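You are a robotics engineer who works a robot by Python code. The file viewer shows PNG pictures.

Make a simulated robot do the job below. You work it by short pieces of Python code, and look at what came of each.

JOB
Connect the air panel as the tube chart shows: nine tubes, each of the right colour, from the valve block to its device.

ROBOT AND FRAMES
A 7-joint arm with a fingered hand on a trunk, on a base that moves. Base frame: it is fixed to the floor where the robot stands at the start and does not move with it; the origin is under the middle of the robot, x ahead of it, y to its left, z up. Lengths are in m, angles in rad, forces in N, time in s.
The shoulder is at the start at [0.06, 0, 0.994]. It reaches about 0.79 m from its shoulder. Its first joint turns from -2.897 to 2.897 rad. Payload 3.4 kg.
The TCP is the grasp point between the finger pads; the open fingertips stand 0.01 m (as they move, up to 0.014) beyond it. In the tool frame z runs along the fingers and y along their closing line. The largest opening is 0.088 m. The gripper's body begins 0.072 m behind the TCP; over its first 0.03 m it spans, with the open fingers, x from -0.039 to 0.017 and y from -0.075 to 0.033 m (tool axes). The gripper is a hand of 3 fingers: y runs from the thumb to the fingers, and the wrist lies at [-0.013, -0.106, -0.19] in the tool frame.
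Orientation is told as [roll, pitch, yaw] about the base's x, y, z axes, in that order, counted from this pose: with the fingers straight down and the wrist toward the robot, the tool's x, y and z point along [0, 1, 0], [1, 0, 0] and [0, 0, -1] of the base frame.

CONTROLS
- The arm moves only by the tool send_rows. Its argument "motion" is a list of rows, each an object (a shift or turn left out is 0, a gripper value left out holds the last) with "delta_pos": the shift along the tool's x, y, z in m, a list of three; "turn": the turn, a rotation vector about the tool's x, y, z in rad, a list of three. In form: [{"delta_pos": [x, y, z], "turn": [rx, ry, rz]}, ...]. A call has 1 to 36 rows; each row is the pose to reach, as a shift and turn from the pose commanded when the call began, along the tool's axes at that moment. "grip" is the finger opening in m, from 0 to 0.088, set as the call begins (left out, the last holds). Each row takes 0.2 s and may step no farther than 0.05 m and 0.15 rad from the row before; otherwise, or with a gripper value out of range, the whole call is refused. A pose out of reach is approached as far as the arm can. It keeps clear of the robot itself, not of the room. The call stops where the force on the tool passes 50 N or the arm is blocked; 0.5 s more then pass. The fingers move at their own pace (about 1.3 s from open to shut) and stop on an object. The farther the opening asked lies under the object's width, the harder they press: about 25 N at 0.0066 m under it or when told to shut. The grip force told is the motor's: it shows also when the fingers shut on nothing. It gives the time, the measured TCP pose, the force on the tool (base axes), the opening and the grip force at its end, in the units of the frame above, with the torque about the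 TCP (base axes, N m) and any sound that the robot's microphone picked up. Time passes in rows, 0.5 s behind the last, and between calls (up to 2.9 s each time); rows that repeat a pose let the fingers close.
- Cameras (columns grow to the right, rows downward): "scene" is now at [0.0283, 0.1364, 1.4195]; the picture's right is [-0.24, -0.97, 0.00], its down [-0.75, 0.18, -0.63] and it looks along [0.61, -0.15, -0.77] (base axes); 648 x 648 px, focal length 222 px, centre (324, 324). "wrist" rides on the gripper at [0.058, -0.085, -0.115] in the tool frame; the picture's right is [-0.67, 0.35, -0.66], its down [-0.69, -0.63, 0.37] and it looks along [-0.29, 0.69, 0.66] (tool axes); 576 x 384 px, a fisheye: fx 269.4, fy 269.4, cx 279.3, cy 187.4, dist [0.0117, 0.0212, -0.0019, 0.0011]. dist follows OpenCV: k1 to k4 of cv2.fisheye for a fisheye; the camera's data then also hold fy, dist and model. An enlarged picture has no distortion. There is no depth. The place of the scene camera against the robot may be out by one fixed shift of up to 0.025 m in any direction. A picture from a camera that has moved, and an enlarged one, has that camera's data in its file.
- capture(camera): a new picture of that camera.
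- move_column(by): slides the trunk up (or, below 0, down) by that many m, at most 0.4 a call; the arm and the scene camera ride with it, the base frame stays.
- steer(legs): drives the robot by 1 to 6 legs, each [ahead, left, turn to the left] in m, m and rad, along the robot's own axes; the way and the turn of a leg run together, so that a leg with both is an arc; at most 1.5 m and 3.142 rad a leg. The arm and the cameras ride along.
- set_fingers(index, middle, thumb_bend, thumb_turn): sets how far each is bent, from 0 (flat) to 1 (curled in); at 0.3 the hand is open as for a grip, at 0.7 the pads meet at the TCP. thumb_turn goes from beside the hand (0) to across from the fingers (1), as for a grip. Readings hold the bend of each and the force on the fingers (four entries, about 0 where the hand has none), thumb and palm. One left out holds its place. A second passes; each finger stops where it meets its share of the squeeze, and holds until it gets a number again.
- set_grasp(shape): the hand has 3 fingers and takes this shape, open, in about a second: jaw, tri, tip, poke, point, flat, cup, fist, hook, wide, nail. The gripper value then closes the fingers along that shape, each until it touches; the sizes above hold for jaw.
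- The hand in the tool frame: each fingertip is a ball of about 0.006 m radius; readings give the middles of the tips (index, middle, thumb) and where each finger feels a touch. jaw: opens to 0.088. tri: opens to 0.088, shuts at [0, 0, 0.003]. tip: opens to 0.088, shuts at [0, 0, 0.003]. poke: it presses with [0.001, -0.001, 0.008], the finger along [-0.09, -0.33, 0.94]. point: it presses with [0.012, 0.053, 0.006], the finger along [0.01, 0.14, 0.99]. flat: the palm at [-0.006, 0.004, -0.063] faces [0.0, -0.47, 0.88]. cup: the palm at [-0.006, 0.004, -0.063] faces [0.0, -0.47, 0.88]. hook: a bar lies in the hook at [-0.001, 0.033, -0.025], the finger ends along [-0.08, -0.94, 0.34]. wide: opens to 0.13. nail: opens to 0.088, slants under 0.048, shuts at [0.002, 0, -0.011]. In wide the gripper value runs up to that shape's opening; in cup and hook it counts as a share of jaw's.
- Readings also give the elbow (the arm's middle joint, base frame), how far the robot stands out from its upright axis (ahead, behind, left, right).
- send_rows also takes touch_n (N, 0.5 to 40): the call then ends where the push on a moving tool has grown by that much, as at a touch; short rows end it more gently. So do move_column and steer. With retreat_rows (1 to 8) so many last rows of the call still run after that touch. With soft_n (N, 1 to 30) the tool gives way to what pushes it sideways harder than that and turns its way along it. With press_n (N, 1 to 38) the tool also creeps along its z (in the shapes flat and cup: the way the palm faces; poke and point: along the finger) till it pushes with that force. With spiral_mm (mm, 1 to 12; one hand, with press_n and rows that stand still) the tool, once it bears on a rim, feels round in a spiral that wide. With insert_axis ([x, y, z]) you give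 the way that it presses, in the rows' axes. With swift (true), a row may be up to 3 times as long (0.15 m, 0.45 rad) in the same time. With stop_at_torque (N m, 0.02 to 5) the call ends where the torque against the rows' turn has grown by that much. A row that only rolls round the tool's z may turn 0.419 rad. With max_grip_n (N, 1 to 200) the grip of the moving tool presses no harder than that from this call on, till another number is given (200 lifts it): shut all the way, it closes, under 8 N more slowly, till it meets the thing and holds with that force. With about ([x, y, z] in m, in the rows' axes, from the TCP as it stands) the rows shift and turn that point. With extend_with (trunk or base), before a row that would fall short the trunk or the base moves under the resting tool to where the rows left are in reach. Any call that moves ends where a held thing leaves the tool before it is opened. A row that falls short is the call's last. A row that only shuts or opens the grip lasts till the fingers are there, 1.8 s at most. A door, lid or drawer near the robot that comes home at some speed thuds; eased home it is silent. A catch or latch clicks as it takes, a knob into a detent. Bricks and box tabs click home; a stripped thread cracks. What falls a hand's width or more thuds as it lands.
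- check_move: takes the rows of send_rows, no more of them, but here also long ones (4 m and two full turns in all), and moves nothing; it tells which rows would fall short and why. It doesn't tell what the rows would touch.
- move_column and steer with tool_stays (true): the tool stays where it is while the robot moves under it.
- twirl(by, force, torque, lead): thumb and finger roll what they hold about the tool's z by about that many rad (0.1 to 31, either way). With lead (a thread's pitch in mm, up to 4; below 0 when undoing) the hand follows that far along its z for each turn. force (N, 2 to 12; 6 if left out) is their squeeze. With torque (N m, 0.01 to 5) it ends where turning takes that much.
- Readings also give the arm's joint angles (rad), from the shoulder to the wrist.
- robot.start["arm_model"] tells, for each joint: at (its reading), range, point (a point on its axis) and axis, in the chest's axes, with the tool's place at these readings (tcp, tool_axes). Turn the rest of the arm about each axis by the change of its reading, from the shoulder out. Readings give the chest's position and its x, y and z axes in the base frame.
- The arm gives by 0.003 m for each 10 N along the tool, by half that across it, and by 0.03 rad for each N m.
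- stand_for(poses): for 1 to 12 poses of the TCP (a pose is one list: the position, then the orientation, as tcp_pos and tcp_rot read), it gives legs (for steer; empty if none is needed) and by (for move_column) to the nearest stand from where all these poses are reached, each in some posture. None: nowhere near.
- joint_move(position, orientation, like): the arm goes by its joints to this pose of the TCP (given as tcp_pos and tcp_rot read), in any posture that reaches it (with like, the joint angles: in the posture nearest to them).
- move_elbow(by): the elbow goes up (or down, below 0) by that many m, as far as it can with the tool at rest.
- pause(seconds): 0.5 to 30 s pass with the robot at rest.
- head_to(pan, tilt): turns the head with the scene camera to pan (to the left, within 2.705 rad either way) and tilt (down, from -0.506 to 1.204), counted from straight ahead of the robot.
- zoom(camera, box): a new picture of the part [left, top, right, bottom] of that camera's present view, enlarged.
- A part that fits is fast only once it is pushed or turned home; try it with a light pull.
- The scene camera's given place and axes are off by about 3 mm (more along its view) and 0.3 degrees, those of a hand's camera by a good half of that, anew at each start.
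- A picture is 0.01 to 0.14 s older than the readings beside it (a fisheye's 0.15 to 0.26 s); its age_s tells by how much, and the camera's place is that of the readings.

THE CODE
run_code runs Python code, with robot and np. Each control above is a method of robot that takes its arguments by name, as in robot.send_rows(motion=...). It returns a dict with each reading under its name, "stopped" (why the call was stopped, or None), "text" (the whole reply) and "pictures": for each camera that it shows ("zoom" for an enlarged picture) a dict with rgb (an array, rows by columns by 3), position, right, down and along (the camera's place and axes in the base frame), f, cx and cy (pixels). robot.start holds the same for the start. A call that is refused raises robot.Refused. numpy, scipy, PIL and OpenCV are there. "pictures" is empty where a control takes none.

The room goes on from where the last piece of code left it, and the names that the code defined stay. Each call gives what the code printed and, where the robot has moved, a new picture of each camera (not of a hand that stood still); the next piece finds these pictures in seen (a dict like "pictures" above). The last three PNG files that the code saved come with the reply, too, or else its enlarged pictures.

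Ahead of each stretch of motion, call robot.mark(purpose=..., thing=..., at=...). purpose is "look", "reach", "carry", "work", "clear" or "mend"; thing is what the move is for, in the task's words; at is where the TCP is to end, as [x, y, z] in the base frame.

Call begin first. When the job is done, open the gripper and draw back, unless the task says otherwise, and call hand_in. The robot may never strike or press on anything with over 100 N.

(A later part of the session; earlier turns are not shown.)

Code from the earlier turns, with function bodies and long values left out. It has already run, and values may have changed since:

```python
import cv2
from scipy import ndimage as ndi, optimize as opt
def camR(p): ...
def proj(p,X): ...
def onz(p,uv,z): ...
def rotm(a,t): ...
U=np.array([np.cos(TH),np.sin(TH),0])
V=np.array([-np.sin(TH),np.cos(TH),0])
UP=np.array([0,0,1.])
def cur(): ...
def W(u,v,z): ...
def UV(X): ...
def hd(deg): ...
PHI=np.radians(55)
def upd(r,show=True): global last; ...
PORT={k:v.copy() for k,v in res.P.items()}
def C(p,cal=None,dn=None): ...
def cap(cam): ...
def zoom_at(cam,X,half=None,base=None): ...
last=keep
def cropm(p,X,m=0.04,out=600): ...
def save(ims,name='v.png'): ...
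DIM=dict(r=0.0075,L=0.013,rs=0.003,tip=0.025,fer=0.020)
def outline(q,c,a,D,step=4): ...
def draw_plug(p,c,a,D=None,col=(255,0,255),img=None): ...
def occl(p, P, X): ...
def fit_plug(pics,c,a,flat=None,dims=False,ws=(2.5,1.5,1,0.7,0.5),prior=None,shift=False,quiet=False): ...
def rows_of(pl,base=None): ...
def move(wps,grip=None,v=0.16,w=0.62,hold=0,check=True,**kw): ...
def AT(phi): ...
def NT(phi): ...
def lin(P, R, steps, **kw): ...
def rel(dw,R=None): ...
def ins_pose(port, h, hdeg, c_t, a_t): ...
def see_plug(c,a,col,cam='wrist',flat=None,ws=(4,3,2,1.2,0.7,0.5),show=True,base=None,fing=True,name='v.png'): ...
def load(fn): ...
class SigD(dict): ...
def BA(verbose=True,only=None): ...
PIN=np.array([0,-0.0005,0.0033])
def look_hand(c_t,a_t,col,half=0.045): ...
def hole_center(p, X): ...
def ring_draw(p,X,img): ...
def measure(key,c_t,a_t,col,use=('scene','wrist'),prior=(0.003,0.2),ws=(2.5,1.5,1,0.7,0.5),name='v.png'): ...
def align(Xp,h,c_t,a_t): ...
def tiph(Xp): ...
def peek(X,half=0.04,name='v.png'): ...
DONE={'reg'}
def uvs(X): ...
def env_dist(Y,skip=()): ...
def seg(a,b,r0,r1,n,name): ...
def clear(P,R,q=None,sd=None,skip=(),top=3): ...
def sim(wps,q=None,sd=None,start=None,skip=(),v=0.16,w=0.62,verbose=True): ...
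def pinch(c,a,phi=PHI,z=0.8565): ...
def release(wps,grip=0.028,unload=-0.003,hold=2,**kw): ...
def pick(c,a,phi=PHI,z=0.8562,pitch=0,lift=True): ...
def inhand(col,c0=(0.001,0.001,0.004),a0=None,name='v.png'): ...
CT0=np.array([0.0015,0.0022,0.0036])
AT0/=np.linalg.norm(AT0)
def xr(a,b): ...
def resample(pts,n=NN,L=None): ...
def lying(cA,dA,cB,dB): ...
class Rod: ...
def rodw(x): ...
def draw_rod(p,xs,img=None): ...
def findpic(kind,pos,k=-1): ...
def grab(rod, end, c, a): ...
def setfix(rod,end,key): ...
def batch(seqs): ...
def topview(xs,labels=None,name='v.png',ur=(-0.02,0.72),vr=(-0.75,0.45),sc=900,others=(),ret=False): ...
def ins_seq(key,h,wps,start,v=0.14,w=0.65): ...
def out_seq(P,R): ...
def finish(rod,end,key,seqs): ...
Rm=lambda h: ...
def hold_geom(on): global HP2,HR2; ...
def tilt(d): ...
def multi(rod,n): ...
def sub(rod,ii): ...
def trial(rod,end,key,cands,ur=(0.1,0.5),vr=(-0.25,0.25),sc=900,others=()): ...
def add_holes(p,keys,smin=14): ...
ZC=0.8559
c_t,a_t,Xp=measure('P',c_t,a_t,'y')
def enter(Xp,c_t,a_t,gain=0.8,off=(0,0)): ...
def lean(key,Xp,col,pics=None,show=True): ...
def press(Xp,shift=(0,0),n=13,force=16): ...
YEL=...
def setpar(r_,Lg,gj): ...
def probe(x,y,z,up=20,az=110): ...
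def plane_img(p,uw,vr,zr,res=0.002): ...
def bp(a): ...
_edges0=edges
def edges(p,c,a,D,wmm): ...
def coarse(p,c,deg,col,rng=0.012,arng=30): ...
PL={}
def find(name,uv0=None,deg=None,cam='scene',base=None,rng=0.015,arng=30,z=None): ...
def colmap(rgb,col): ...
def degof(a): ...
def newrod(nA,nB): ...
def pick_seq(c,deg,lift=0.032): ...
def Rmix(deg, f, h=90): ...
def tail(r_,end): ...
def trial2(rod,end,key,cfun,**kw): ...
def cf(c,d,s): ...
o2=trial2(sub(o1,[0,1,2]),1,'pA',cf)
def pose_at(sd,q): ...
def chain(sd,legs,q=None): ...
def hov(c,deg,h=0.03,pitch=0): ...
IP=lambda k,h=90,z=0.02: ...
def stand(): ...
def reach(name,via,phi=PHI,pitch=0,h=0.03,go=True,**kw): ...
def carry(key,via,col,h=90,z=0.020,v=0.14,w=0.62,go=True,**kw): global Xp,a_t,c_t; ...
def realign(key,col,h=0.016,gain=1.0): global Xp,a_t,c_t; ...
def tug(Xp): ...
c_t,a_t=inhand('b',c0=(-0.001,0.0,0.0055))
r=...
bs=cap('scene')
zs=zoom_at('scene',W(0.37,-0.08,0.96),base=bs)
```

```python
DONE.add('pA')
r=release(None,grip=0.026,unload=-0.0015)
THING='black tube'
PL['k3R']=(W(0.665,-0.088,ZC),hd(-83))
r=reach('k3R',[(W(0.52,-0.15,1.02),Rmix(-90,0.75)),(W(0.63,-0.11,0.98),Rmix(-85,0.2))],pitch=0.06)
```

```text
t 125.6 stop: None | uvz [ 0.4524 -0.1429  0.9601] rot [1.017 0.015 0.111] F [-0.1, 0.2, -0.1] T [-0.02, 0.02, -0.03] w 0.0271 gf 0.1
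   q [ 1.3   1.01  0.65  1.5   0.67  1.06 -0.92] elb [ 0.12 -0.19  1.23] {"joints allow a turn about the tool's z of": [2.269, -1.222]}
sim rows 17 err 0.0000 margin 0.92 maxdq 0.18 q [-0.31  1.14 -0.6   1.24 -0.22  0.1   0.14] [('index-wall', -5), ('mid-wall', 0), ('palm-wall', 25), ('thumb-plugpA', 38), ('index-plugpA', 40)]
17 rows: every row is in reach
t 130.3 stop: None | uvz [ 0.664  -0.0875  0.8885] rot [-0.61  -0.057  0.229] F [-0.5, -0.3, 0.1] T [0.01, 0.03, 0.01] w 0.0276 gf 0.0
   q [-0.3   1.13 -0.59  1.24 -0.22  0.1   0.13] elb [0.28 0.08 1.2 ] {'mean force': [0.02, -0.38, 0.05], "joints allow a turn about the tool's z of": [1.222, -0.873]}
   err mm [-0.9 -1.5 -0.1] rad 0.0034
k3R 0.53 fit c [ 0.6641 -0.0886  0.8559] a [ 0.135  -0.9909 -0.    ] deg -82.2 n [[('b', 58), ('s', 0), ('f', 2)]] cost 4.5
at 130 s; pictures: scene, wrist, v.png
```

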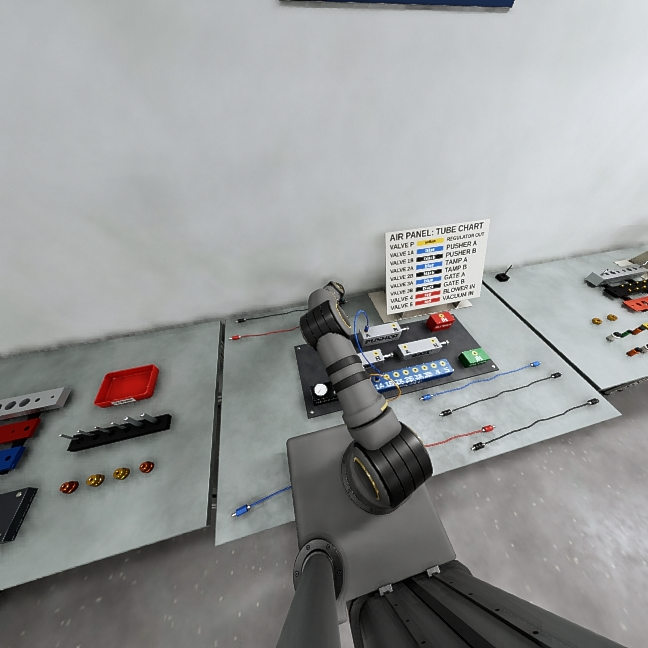

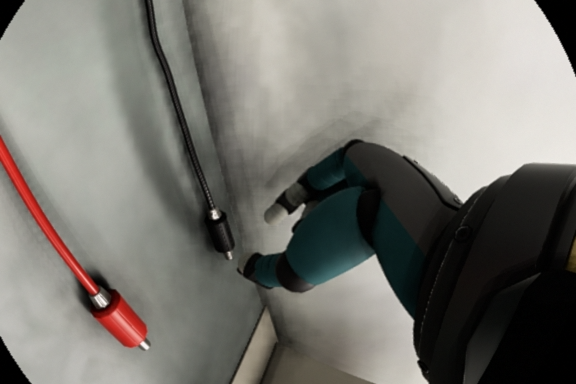

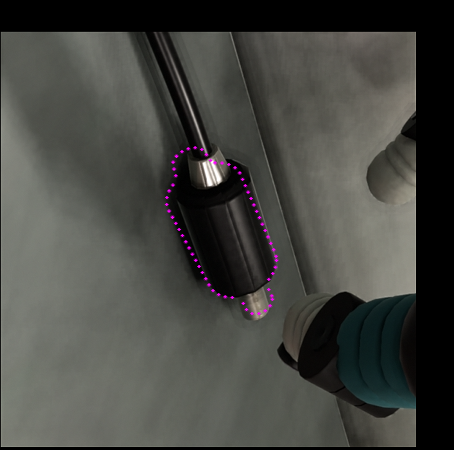

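```python
def find(name,uv0=None,deg=None,cam='scene',base=None,rng=0.015,arng=30,z=None):
    col=name[0]; z=z or ZC
    if uv0 is None: c,a=PL[name]; deg=degof(a)
    else: c=W(uv0[0],uv0[1],z)
    q=cropm(zoom_at(cam,c,54 if cam=='scene' else 60,base),c,0.045,450); q['col']=col; find.q=q
    c,a,s=coarse(q,c,deg,col,rng,arng); print(name,'%.2f'%s,end=' ')
    c,a=fit_plug([q],c,a,flat=z,ws=(1.5,1,0.7,0.5),prior=(0.004,0.15)); PL[name]=(c,a); return draw_plug(q,c,a)
def two(q,uvF,uvT,z=None):
    z=z or ZC; F=onz(C(q),uvF,z); T_=onz(C(q),uvT,z); a=(T_-F)/np.linalg.norm(T_-F); print('len',np.linalg.norm(T_-F)); return (F+T_)/2-a*0.0025,a
c=PL['k3R'][0]; q=cropm(zoom_at('wrist',c,60),c,0.03,750); q['col']='k'; g=dict(q); g['rgb']=(255*(q['rgb']/255.)**0.55).astype(np.uint8)
save([g,draw_plug(g,W(0.6655,-0.088,0.8552),hd(-89.5))])
q0=cropm(zoom_at('wrist',W(0.665,-0.088,ZC),60),W(0.665,-0.088,ZC),0.045,450); print([UV(onz(C(q0),uv,0.848)) for uv in [(232,35),(345,445)]])
```

```text
[array([ 0.6954, -0.0618,  0.848 ]), array([ 0.6932, -0.2016,  0.848 ])]
at 130 s; pictures: v.png
```

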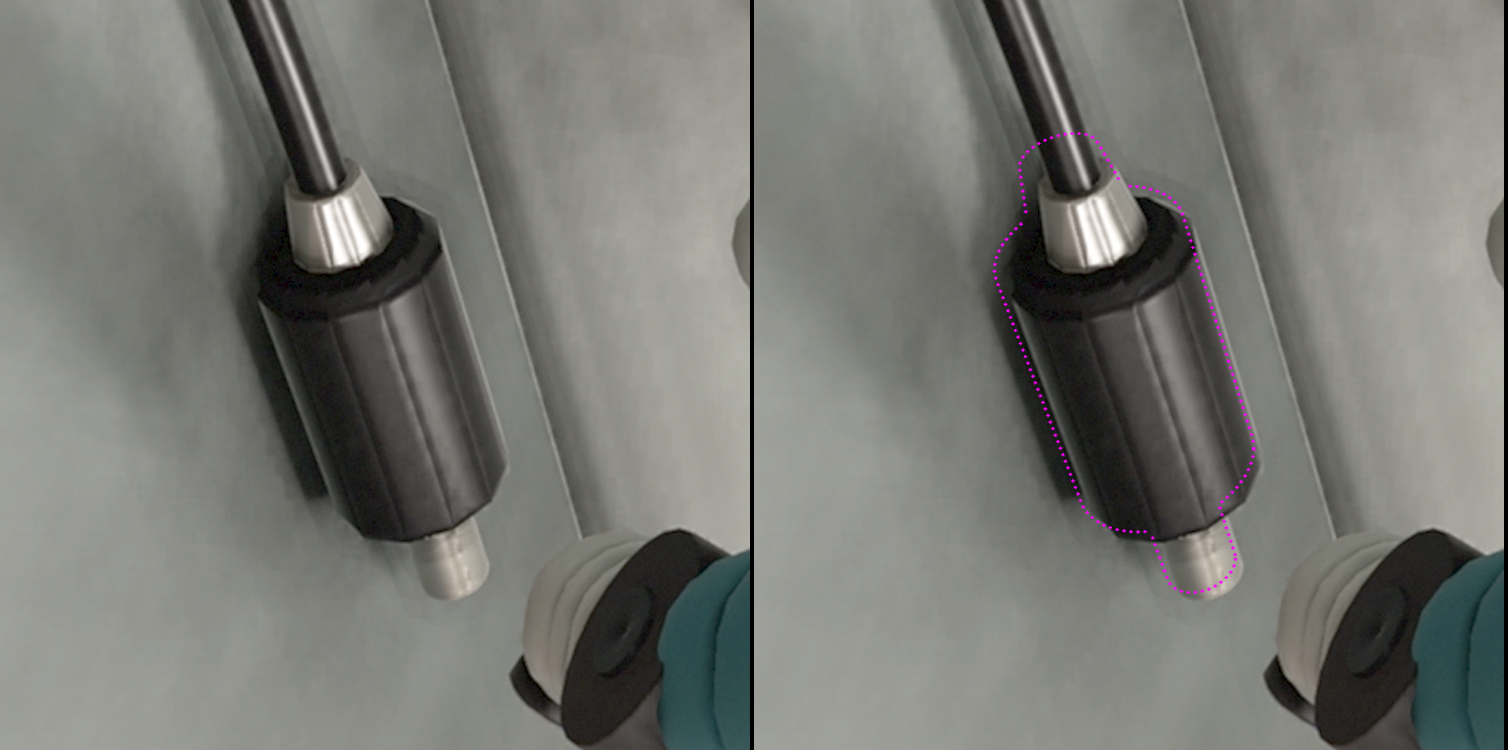

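```python
DEST=PORT['1B']+UP*0.015
r=pick(W(0.6663,-0.0895,ZC),hd(-84),z=0.8550,pitch=0.025)
c_t,a_t=inhand('k')
```

```text
t 131.9 stop: None | uvz [ 0.6672 -0.088   0.8591] rot [-0.612 -0.028  0.214] F [0.0, 0.5, 4.0] T [-0.03, 0.08, 0.04] w 0.0277 gf 0.0
   q [-0.28  1.24 -0.6   1.14 -0.21  0.14  0.16] elb [0.29 0.08 1.18] {'touch': [None, None, [0.0013, -0.022, 0.0092]], "joints allow a turn about the tool's z of": [1.047, -0.873]}
[0.4, 0.0, 0.0, 0.0, 3.7, 0.0]
t 133.6 stop: None | uvz [ 0.6676 -0.0884  0.8593] rot [-0.612 -0.03   0.214] F [0.4, 0.3, 2.6] T [-0.02, -0.04, -0.03] w 0.012 gf 10.0
   q [-0.28  1.24 -0.6   1.14 -0.21  0.14  0.16] elb [0.29 0.08 1.17] {'mean force': [-0.55, -0.33, 3.04], 'touch': [[0.0012, 0.0084, 0.0031], None, [-0.0012, -0.0078, 0.0033]], "joints allow a turn about the tool's z of": [1.047, -0.873]}
[11.3, 0.1, 0.1, 0.0, 9.6, 0.0] [[0.0003, 0.0107, 0.004], [-0.0074, -0.0032, -0.044], [-0.0009, -0.011, 0.0016]]
t 135.0 stop: None | uvz [ 0.6678 -0.0894  0.89  ] rot [-0.612 -0.028  0.214] F [0.4, 1.6, -0.8] T [-0.01, 0.02, 0.02] w 0.0095 gf 3.7
   q [-0.27  1.14 -0.56  1.18 -0.23  0.17  0.11] elb [0.28 0.08 1.2 ] {'touch': [[0.0011, 0.0081, 0.0029], None, [-0.0004, -0.0072, 0.0027]], "joints allow a turn about the tool's z of": [1.222, -0.873]}
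[4.0, 0.0, 0.1, 0.0, 4.1, 0.1] [[0.0009, 0.012, 0.0038], [-0.0084, -0.0014, -0.0495], [-0.0009, -0.0118, 0.0028]]
in hand [0.0008 0.0029 0.0061] [-0.802   0.0131  0.5971] n 0.0055 s 0.0029 phi 53.3
at 135 s; pictures: scene, wrist, v.png
```

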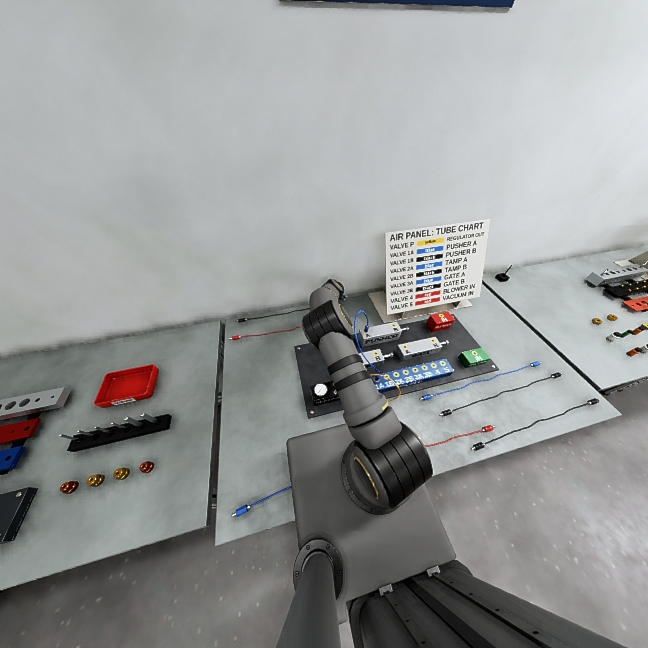

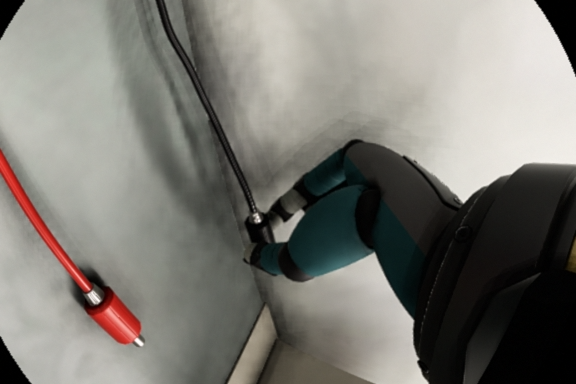

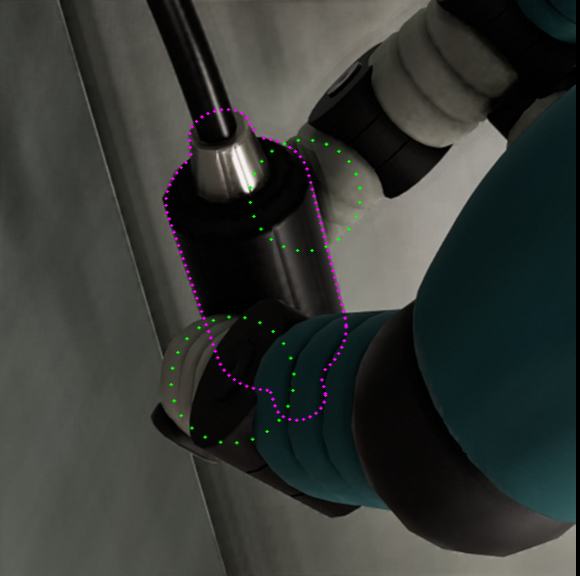

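```python
c_t=np.array([0.0015,0.001,0.004])
PL['k3R']=(W(0.6663,-0.0895,ZC),hd(-86))
s_=pick_seq(PL['k3R'][0],-84)
viaA=[(W(0.63,-0.09,0.98),Rmix(-88,0.1)),(W(0.52,-0.08,1.11),Rmix(-90,0.35)),(W(0.38,-0.11,1.10),Rmix(-90,0.65)),(W(0.29,-0.125,1.0),Rmix(-90,0.9))]
viaB=[(W(0.63,-0.07,0.98),Rmix(-88,0.1)),(W(0.52,-0.03,1.12),Rmix(-90,0.35)),(W(0.36,-0.05,1.14),Rmix(-90,0.65)),(W(0.28,-0.12,1.03),Rmix(-90,0.9))]
viaC=[(W(0.63,-0.07,0.99),Rmix(-88,0.1)),(W(0.50,-0.03,1.16),Rmix(-100,0.3)),(W(0.33,-0.07,1.2),Rmix(-110,0.55)),(W(0.27,-0.125,1.05),Rmix(-95,0.9))]
cands={k:s_+ins_seq('1B',90,v_,s_[-1]) for k,v_ in dict(A=viaA,B=viaB,C=viaC).items()}
BLU=o2.x[1]
o1=trial(newrod('k3R','k3L'),0,'1B',cands,ur=(0.1,0.72),vr=(-0.3,0.45),sc=600,others=[YEL,BLU]); print(tail(o1,1))
for v_ in(viaA,viaB,viaC): carry('1B',v_,'k',go=False)
```

```text
(array([[0.5495, 0.117 , 0.8553],
       [0.5468, 0.1196, 0.8553],
       [0.5426, 0.1238, 0.8553],
       [0.5081, 0.1292, 0.8554],
       [0.5059, 0.128 , 0.8557],
       [0.5036, 0.1336, 0.8557],
       [0.48  , 0.0772, 0.8616],
       [0.4795, 0.0695, 0.8619],
       [0.4787, 0.0566, 0.862 ]]), array([ 36.1278,  34.4963,  29.1814,  40.4072,  26.6952,  18.3071,  14.6349,  -8.9509, -11.2284]))
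sim rows 25 err 0.0000 margin 0.40 maxdq 0.18 q [ 0.88  0.66 -0.31  2.09  1.11  1.42 -1.63] [('index-wall', -8), ('mid-wall', -3), ('palm-wall', 14), ('index-plug1A', 42), ('thumb-plug1A', 42)]
25 rows: every row is in reach
sim rows 28 err 0.0000 margin 0.34 maxdq 0.18 q [ 0.57  0.77 -0.65  2.09  1.27  1.61 -1.71] [('index-wall', -8), ('mid-wall', -3), ('palm-wall', 14), ('index-plug1A', 42), ('thumb-plug1A', 42)]
28 rows: every row is in reach
sim rows 32 err 0.0000 margin 0.20 maxdq 0.16 q [-0.91 -1.27 -1.97  2.09 -0.19  0.92 -0.65] [('index-wall', -9), ('mid-wall', -3), ('palm-wall', 12), ('index-plug1A', 42), ('thumb-plug1A', 42)]
32 rows: every row is in reach
at 135 s; pictures: scene, wrist, v.png
```

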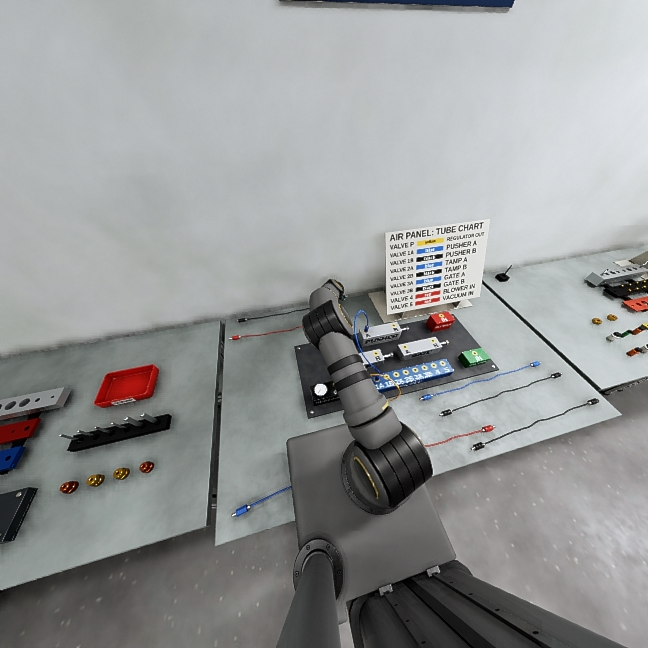

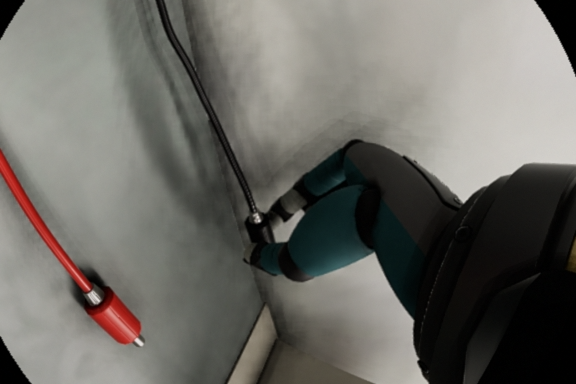

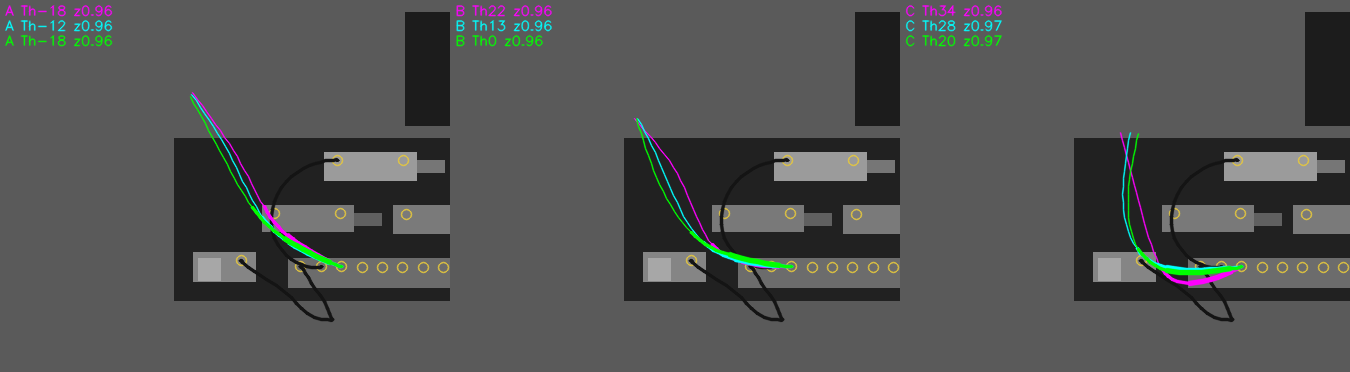

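```python
viaA=[(W(0.63,-0.09,0.98),Rmix(-88,0.1)),(W(0.52,-0.08,1.115),Rmix(-90,0.35)),(W(0.38,-0.115,1.105),Rmix(-90,0.65)),(W(0.295,-0.125,1.0),Rmix(-90,0.9))]
r=carry('1B',viaA,'k',v=0.13)
```

```text
sim rows 27 err 0.0000 margin 0.41 maxdq 0.17 q [ 0.88  0.66 -0.32  2.09  1.12  1.42 -1.63] [('index-wall', -8), ('mid-wall', -3), ('palm-wall', 13), ('index-plug1A', 42), ('thumb-plug1A', 42)]
27 rows: every row is in reach
t 141.9 stop: None | uvz [ 0.2729 -0.1225  0.9376] rot [0.952 0.027 0.108] F [0.4, 0.5, 0.7] T [-0.03, 0.0, 0.02] w 0.0116 gf 4.5
   q [ 0.87  0.65 -0.32  2.09  1.12  1.42 -1.63] elb [ 0.15 -0.12  1.3 ] {'mean force': [0.02, 0.1, 0.2], 'touch': [[0.0006, 0.0075, 0.0025], None, [-0.0021, -0.0078, 0.0026]], "joints allow a turn about the tool's z of": [3.316, -2.094]}
   err mm [-1.3  0.6  1.6] rad 0.0047
scene ring offset uv mm [-0.1  0.1] score 10.4
wrist ring offset uv mm [-0.6 -0.2] score 14.4
fit c [ 0.2742 -0.118   0.9356] a [-0.0876 -0.0926 -0.9918] deg -133.4 n [[('b', 9), ('s', 8), ('f', 0)], [('b', 12), ('f', 6)]] cost 3.4  [[-0.  0. -0.]
 [ 0. -0.  0.]]
c_t [0.001  0.0013 0.0048] a_t [-0.8633 -0.0608  0.501 ] phi 59.9 tip-port mm [-2.4 -0.8 20.8] tilt deg [-5.  -5.3]
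at 142 s; pictures: scene, wrist, v.png
```

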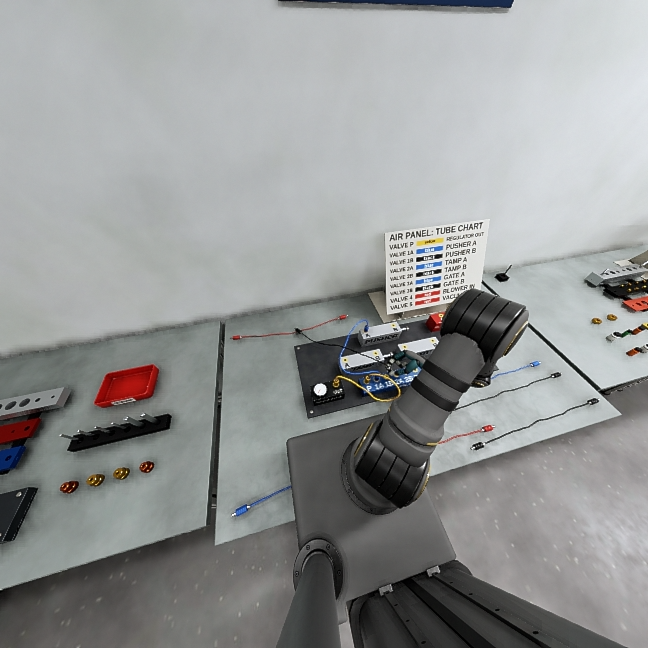

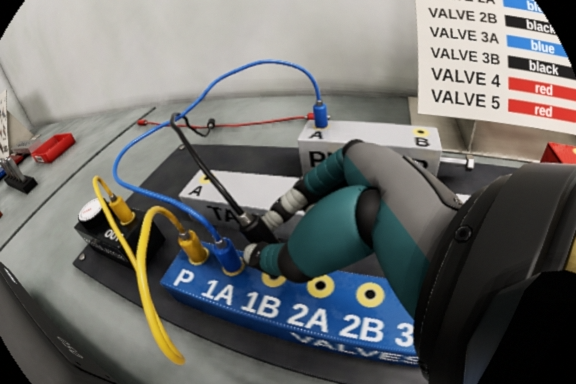

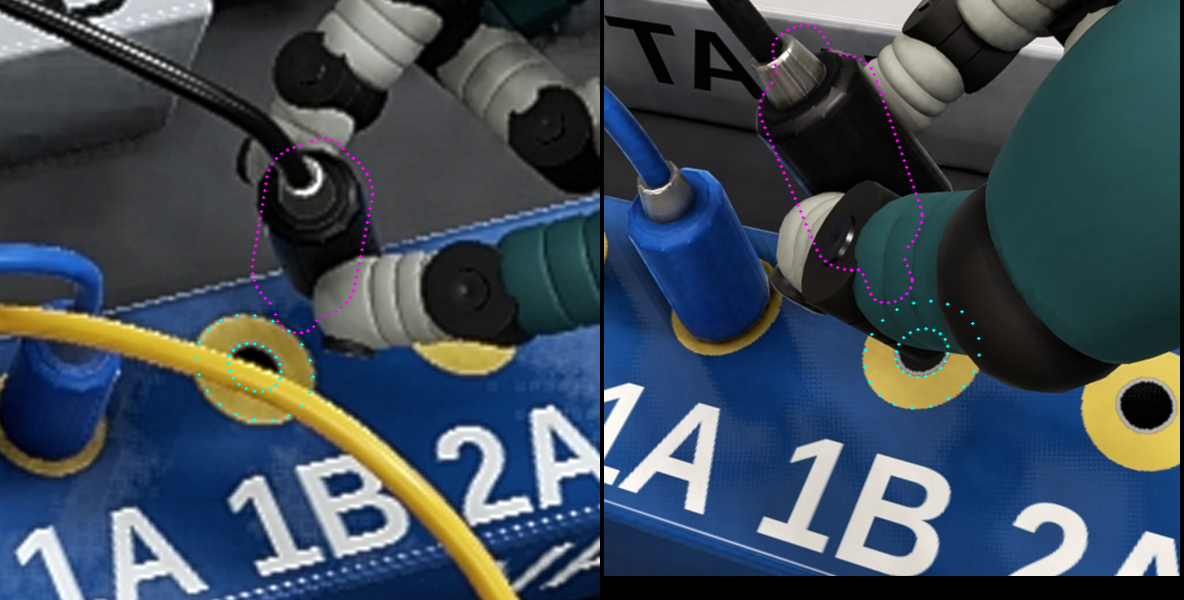

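```python
def gam(p,g=0.5):
    q=dict(p); q['rgb']=(255*(p['rgb']/255.)**g).astype(np.uint8); return q
def edges(p,c,a,D,wmm):
    if p.get('col')!='k': return _edges0(p,c,a,D,wmm)
    q=C(p); ppm=np.linalg.norm(proj(q,c+0.001*camR(q)[:,0])-proj(q,c))
    if '_labk2' not in p:
        lab=cv2.cvtColor(p['rgb'].astype(np.float32)/255,cv2.COLOR_RGB2Lab); lab[...,0]=22*np.log(lab[...,0]+6); p['_labk2']=cv2.GaussianBlur(lab,(0,0),max(0.7,ppm*0.12))
    lab=p['_labk2']; out,e=outline(q,c,a,D,step=max(1.5,ppm*0.6)); rsl=[]; w=max(wmm*ppm,2); ts=np.linspace(-w,w,41)
    for k,o in out.items():
        m=o['m']&~occl(p,o['P'],c+a*{'b':0,'s':0.02,'f':-0.016}[k]); P=o['P'][m];n=o['n'][m]
        if len(P)==0: continue
        g=P[:,None]+ts[None,:,None]*n[:,None]-0.5; h=max(0.7,ppm*0.15)
        def smp(g): return np.stack([ndi.map_coordinates(lab[...,ch],[g[...,1],g[...,0]],order=1,mode='nearest') for ch in range(3)],-1)
        d=smp(g+h*n[:,None])-smp(g-h*n[:,None]); ch=np.linalg.norm(d[...,1:],axis=-1)
        G={'b':np.maximum(d[...,0],-0.5*d[...,0])+0.6*ch,'s':np.abs(d[...,0])*0.5+0.6*ch,'f':np.maximum(-d[...,0],0.5*d[...,0])}[k]
        Gs=G*np.exp(-0.5*(ts/(0.7*w))**2); j=Gs.argmax(1); gm=G[np.arange(len(j)),j]; ok=(j>0)&(j<40)&(gm>2.5)
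        rsl.append(dict(k=k,i0=o['i0'][m][ok],i1=o['i1'][m][ok],w=o['w'][m][ok],n=n[ok],E=(P+ts[j][:,None]*n)[ok],wt=np.minimum(gm[ok]/7,1)*(1 if k=='b' else 0.6),ppm=ppm,e=e))
    return rsl
def edge_score(pics,c,a):
    s=0
    for p in pics:
        for g in edges(p,c,a,DIM,0.35): s+=g['wt'].sum()
    return s
def refit(pics,ct,phis,ay=0.02,show=True,Xref=None,name='v.png'):
    T,R=cur(); best=None
    for ph in phis:
        at=AT(np.radians(ph))+[0,ay,0]; at/=np.linalg.norm(at)
        c1,a1=fit_plug(pics,T+R@ct,R@at,prior=(0.002,0.08),shift=len(pics)>1,quiet=True,ws=(2,1.2,0.7,0.5)); sh=fit_plug.sh.copy()
        s=sum(edge_score([p],c1+d,a1) for p,d in zip(pics,sh)); a_=R.T@a1; print('start',ph,'-> phi %.1f ay %.3f'%(np.degrees(np.arctan2(-a_[0],a_[2])),a_[1]),R.T@(c1-T),'score %.0f'%s)
        if best is None or s>best[0]: best=(s,c1,a1,sh)
    s,c1,a1,sh=best
    if Xref is not None: tip=c1+a1*DIM['tip']; print('tip-port mm',np.round((UV(tip)-UV(Xref))*1000,1),'tilt',np.round(np.degrees([a1@U,a1@V]),1))
    if show: save([(ring_draw(p,Xref,draw_plug(gam(p,0.6),c1+d,a1)) if Xref is not None else draw_plug(gam(p,0.6),c1+d,a1)) for p,d in zip(pics,sh)],name)
    return R.T@(c1-T),R.T@a1
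c_t,a_t=refit(measure.pics,np.array([0.0005,0.001,0.004]),(68,74,80,86),Xref=Xp)
```

```text
start 68 -> phi 75.7 ay -0.007 [0.0001 0.0024 0.0038] score 98
start 74 -> phi 75.8 ay -0.009 [0.0001 0.0024 0.0038] score 99
start 80 -> phi 75.8 ay -0.008 [0.0001 0.0024 0.0038] score 99
start 86 -> phi 76.0 ay 0.002 [-0.0003  0.0021  0.0038] score 97
tip-port mm [-0.1 -8.8 22. ] tilt [ -1.9 -20.8]
at 142 s; pictures: v.png
```

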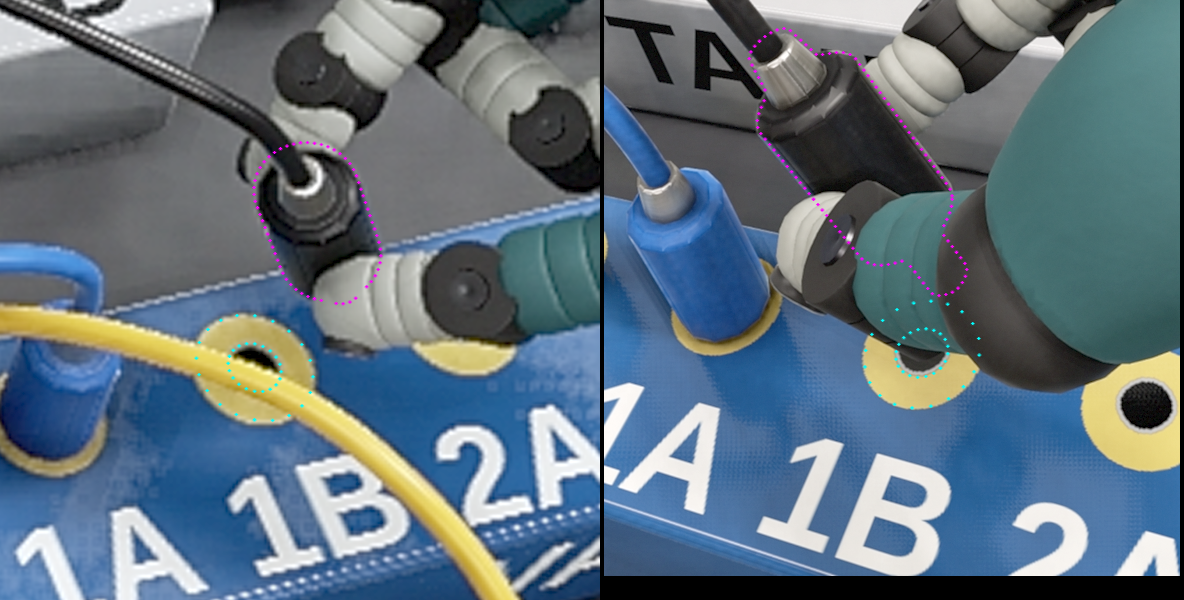

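```python
def measure(key,c_t,a_t,col,phis=None,name='v.png',Xfall=None):
    bs=cap('scene'); bw=cap('wrist'); T,R=cur(); X=PORT[key]; mid=(T+X)/2
    hs=cropm(zoom_at('scene',mid,base=bs),mid,0.045); hw=zoom_at('wrist',mid,56,bw); Xs={}
    for p in (hs,hw):
        p['fing']=True;p['col']=col
        Xo,s=hole_center(p,X); print(p['cam'],'ring offset uv mm',np.round([(Xo-X)@U*1000,(Xo-X)@V*1000],1),'score %.1f'%s)
        if s>7.5: Xs[p['cam']]=Xo
    Xref=Xs.get('wrist',Xfall if Xfall is not None else X+0.0008*V-0.0005*U)
    hs['position']=hs['position']+(Xref-Xs.get('scene',X)); measure.pics=(hs,hw)
    ph0=np.degrees(np.arctan2(-a_t[0],a_t[2]))
    ct,at=refit([hs,hw],np.array(c_t),phis or (ph0-7,ph0,ph0+8,ph0+16),Xref=Xref,name=name)
    return ct,at,Xref
def realign(key,col,h=0.016,gain=1.0):
    global c_t,a_t,Xp
    T,R=cur(); a=R@a_t; ax=np.cross(a,-UP); n=np.linalg.norm(ax); R1=rotm(ax/n,gain*np.arcsin(n))@R; P1=Xp+UP*h-R1@(c_t+DIM['tip']*a_t)
    print(clear(P1-UP*(h+0.014),R1,top=5)); sim([(P1,R1),(P1-UP*(h+0.014),R1)])
    r=move([(P1,R1)],v=0.05,w=0.4,hold=2,check=False); ph0=np.degrees(np.arctan2(-a_t[0],a_t[2])); c_t,a_t,Xp=measure(key,c_t,a_t,col,phis=(ph0-3,ph0+4),Xfall=Xp); return r
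r=realign('1B','k',h=0.018,gain=0.75)
```

```text
[('palm-valve', np.float64(0.00393670133677573)), ('mid-valve', np.float64(0.004452169860501256)), ('palm-gate', np.float64(0.026645356899559308)), ('index-tamp', np.float64(0.026970389968428238)), ('mid-gate', np.float64(0.028669544249654403))]
sim rows 6 err 0.0001 margin 0.38 maxdq 0.09 q [ 0.96  0.97 -0.25  1.9   1.14  1.61 -1.6 ] [('palm-valve', 4), ('mid-valve', 4), ('palm-gate', 27), ('index-plug1A', 36), ('thumb-plug1A', 41)]
t 144.2 stop: None | uvz [ 0.274  -0.1194  0.9346] rot [ 1.23  -0.002  0.114] F [0.0, 0.4, -0.3] T [0.01, 0.01, -0.02] w 0.0116 gf 4.8
   q [ 0.96  0.86 -0.26  1.95  1.13  1.63 -1.55] elb [ 0.16 -0.16  1.26] {'mean force': [0.43, -0.39, -0.32], 'touch': [[0.0014, 0.0069, 0.0033], None, [-0.0006, -0.0082, 0.0032]], "joints allow a turn about the tool's z of": [2.967, -1.571]}
   err mm [1.6 1.6 0.5] rad 0.0033
scene ring offset uv mm [-0.1  0.5] score 9.4
wrist ring offset uv mm [-0.3  1.6] score 10.9
start 72.7958091797052 -> phi 78.1 ay 0.021 [0.0007 0.0013 0.0037] score 83
start 79.7958091797052 -> phi 81.4 ay -0.018 [0.0007 0.001  0.0033] score 106
tip-port mm [-0.1 -3.1 19.6] tilt [ -0.8 -10.8]
at 145 s; pictures: scene, wrist, v.png
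```

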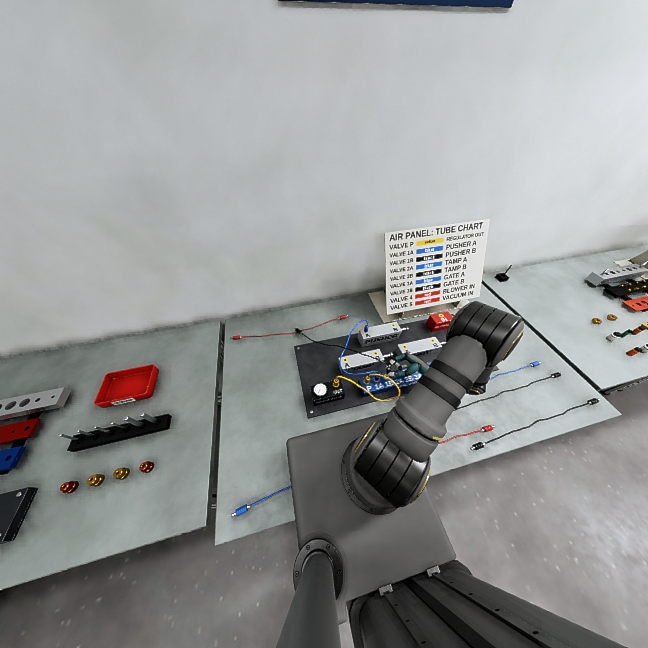

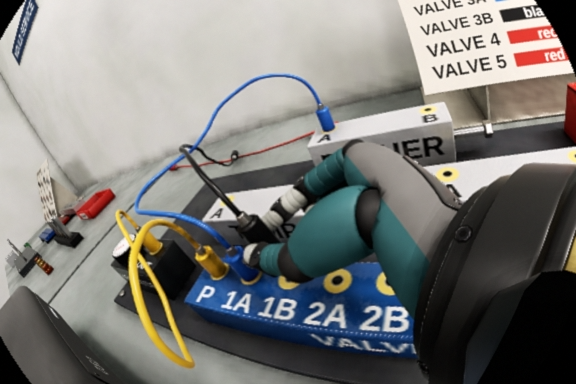

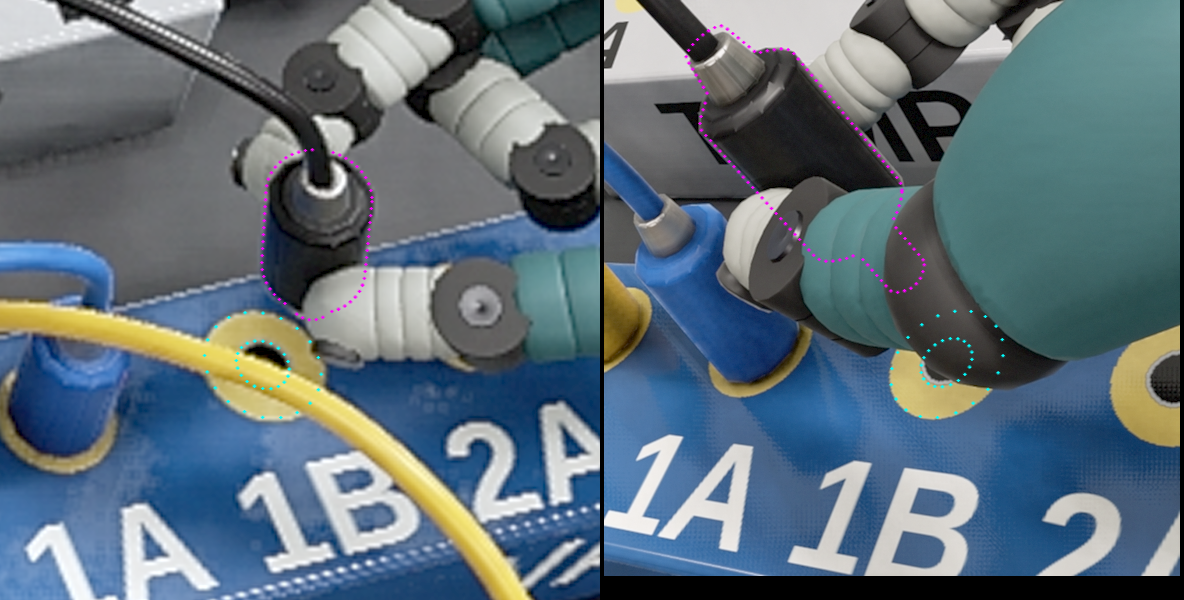

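```python
import inspect
print(c_t,a_t,Xp,UV(Xp))
```

```text
[0.0007 0.001  0.0033] [-0.9885 -0.0175  0.1502] [ 0.6945 -0.0429  0.8903] [ 0.2748 -0.1176  0.8903]
at 145 s; pictures: none, as the robot has not moved
```

```python
print(DIM,PIN,CT0,AT0,PHI)
print(last['text'])
bs=cap('scene'); bw=cap('wrist'); save([bs,bw],'a.png'); hs,hw=peek(Xp+UP*0.02,name='b.png')
```

```text
{'r': 0.00735, 'L': 0.0128, 'rs': 0.003, 'tip': 0.0247, 'fer': 0.02} [ 0.     -0.0005  0.0033] [0.0015 0.0022 0.0036] [-0.8303  0.035   0.5562] 0.9599310885968813
time: 144.2
tcp_pos: [0.6939, -0.0447, 0.9346]
tcp_rot: [1.23, -0.002, 0.114]
contact_force: [0.0, 0.4, -0.3]
mean force: [0.43, -0.39, -0.32]
wrist_torque: [0.01, 0.01, -0.02]
gripper_width: 0.0116
grasp_force: 4.8
shape: tip
bend: [0.66, 1.0, 0.65, 1.0]
finger forces: [4.1, 0.1, 0.0, 0.1, 4.2, 0.1]
fingertips: [[0.0017, 0.0111, 0.0037], [-0.0071, -0.0036, -0.0482], [-0.0013, -0.0134, 0.0031]]
touch: [[0.0014, 0.0069, 0.0033], -, [-0.0006, -0.0082, 0.0032]]
joint angles: [0.955, 0.862, -0.258, 1.946, 1.126, 1.628, -1.553]
elbow: [0.5839, -0.0934, 1.2589]
joints allow a turn about the tool's z of: [2.967, -1.571]
trunk travel left (down, up): [-0.59, 0.0]
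robot x, y, heading: [0.384, 0.0673, 0.106]
stands out: [0.331, 0.279, 0.279, 0.391]
chest position: [0.3838, 0.0692, 1.115]
chest axes: [[0.9942, 0.1078, 0.0005], [-0.1078, 0.9942, 0.0001], [-0.0005, -0.0002, 1.0]]
head pan, tilt: [-0.241, 0.887]
at 149 s; pictures: a.png, b.png
```

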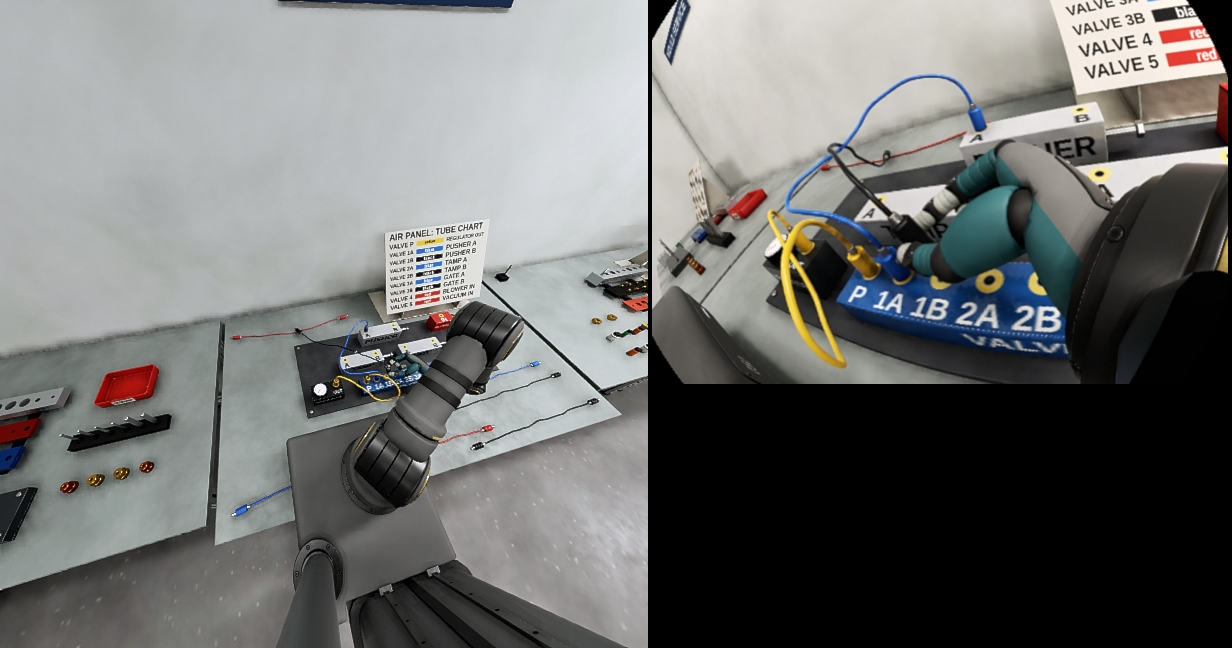

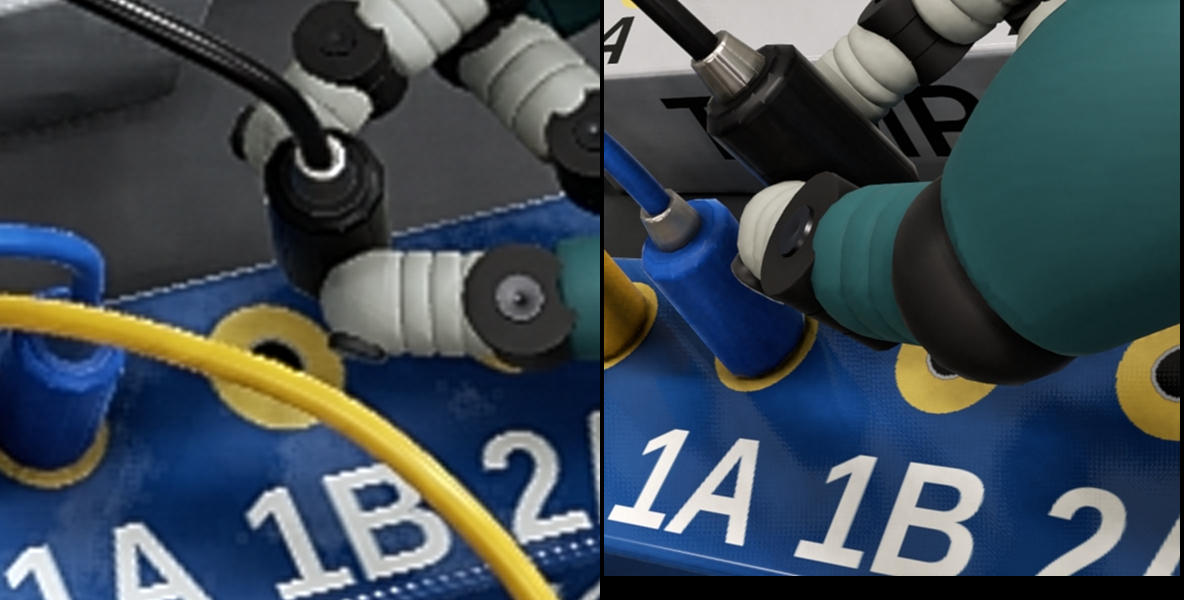

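```python
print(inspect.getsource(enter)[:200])
ct,at,Xr=measure('1B',c_t,a_t,'k',phis=(76,81,86),Xfall=Xp)
print(ct,at,UV(Xr))
T,R=cur()
for g in (0,0.2,0.4):
    a=R@at; ax=np.cross(a,-UP); n=np.linalg.norm(ax); R1=rotm(ax/n,g*np.arcsin(n))@R
    P1=Xr-R1@(ct+DIM['tip']*at)
    print(g,[(k,round(d*1000,1)) for k,d in clear(P1-UP*0.005,R1,top=4)],[(k,round(d*1000,1)) for k,d in clear(P1-UP*0.013,R1,top=4)])
```

```text
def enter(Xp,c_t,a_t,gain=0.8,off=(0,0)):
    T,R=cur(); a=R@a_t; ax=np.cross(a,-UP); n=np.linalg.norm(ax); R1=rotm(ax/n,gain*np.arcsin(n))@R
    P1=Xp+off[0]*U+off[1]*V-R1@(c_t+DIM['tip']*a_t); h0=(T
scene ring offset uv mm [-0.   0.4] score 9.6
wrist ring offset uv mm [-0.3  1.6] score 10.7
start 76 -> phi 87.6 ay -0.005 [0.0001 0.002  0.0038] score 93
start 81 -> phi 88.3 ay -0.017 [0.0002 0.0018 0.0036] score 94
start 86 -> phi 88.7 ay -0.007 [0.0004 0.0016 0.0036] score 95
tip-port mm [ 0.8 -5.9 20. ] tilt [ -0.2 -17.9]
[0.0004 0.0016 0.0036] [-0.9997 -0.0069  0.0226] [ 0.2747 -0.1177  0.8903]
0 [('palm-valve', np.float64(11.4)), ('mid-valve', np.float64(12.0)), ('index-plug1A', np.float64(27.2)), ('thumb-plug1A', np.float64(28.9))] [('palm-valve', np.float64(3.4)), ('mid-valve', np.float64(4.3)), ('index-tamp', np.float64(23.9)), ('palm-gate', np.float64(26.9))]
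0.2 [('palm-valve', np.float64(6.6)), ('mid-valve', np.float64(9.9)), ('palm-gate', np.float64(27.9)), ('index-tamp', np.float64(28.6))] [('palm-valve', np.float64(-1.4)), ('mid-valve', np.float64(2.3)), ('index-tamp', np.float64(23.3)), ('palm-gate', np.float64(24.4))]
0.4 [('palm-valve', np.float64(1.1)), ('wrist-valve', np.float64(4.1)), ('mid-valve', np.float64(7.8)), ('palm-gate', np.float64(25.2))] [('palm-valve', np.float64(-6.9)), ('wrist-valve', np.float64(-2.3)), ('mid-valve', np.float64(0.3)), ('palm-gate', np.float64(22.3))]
at 150 s; pictures: v.png
```

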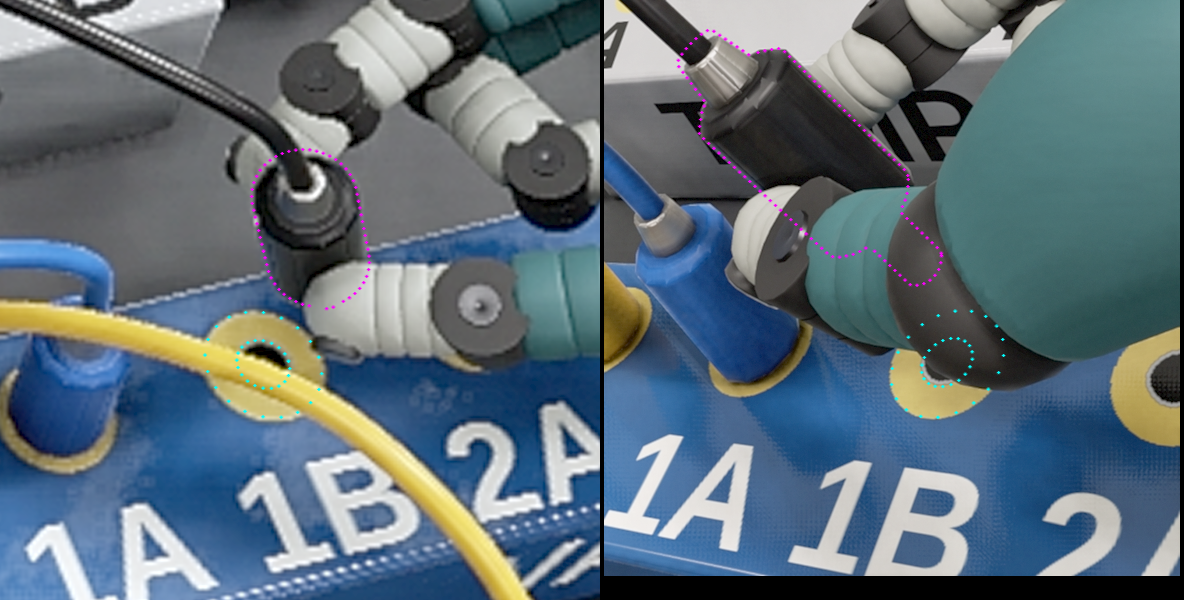

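```python
c_t,a_t,Xp=measure('1B',ct,at,'k',phis=(86,91),Xfall=Xp)
def enter2(Xp,c_t,a_t,off=(-0.001,-0.0005),roll=0.0,d0=0.0015,d1=0.0055,tn=4.0):
    # tip into the mouth as it is tilted, then the barrel swings over the hole; the hand rolls by 'roll' about the pinch line
    T,R=cur(); a=R@a_t; C0=T+R@c_t; Xo=Xp+off[0]*U+off[1]*V; L=DIM['tip']; h0=(C0+a*L-Xp)[2]
    robot.mark(purpose='work',thing=THING,at=[float(x) for x in Xo+UP*(L-0.012)-R@c_t])
    hs=[h for h in (0.024,0.019,0.015,0.011,0.0075,0.0045) if h<h0-0.002]+[0.0025,0.001,-0.0003,-d0]
    pl=[]
    for i,h in enumerate(hs):
        f=min(1,(i+1)/2); Cc=Xo+UP*h-a*L; Cc[:2]=C0[:2]+(Cc[:2]-C0[:2])*f; pl.append((Cc-R@c_t,R))
    Cs=Cc.copy(); Ce=Xo+UP*(L-d1); n=6
    for i in range(n):
        f=(i+1)/n; g=min(1,f*1.25); Ci=Cs+(Ce-Cs)*g; Ci[2]=Cs[2]+(Ce[2]-Cs[2])*f**2; Ri=rotm(R[:,1],roll*f**2)@R; pl.append((Ci-Ri@c_t,Ri))
    pl.append(pl[-1]); enter2.pl=pl
    r=upd(robot.send_rows(motion=rows_of(pl),touch_n=tn)); print(r['finger forces']); return r
ph=np.degrees(np.arctan2(-a_t[0],a_t[2])); print(ph)
T,R=cur(); print('test roll: z axis tilt',[np.degrees(np.arccos(-(rotm(R[:,1],s)@R)[2,2])) for s in (0,0.1,-0.1)])
```

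```text
scene ring offset uv mm [-0.1  0.4] score 9.6
wrist ring offset uv mm [-0.3  1.6] score 11.1
start 86 -> phi 88.5 ay -0.003 [0.0004 0.0017 0.0037] score 96
start 91 -> phi 88.6 ay -0.002 [0.0004 0.0017 0.0037] score 95
tip-port mm [ 1.  -5.7 19.9] tilt [  0.1 -17.7]
88.47189186547675
test roll: z axis tilt [np.float64(70.47384943903262), np.float64(76.20341489159287), np.float64(64.74428490874638)]
at 150 s; pictures: v.png
```

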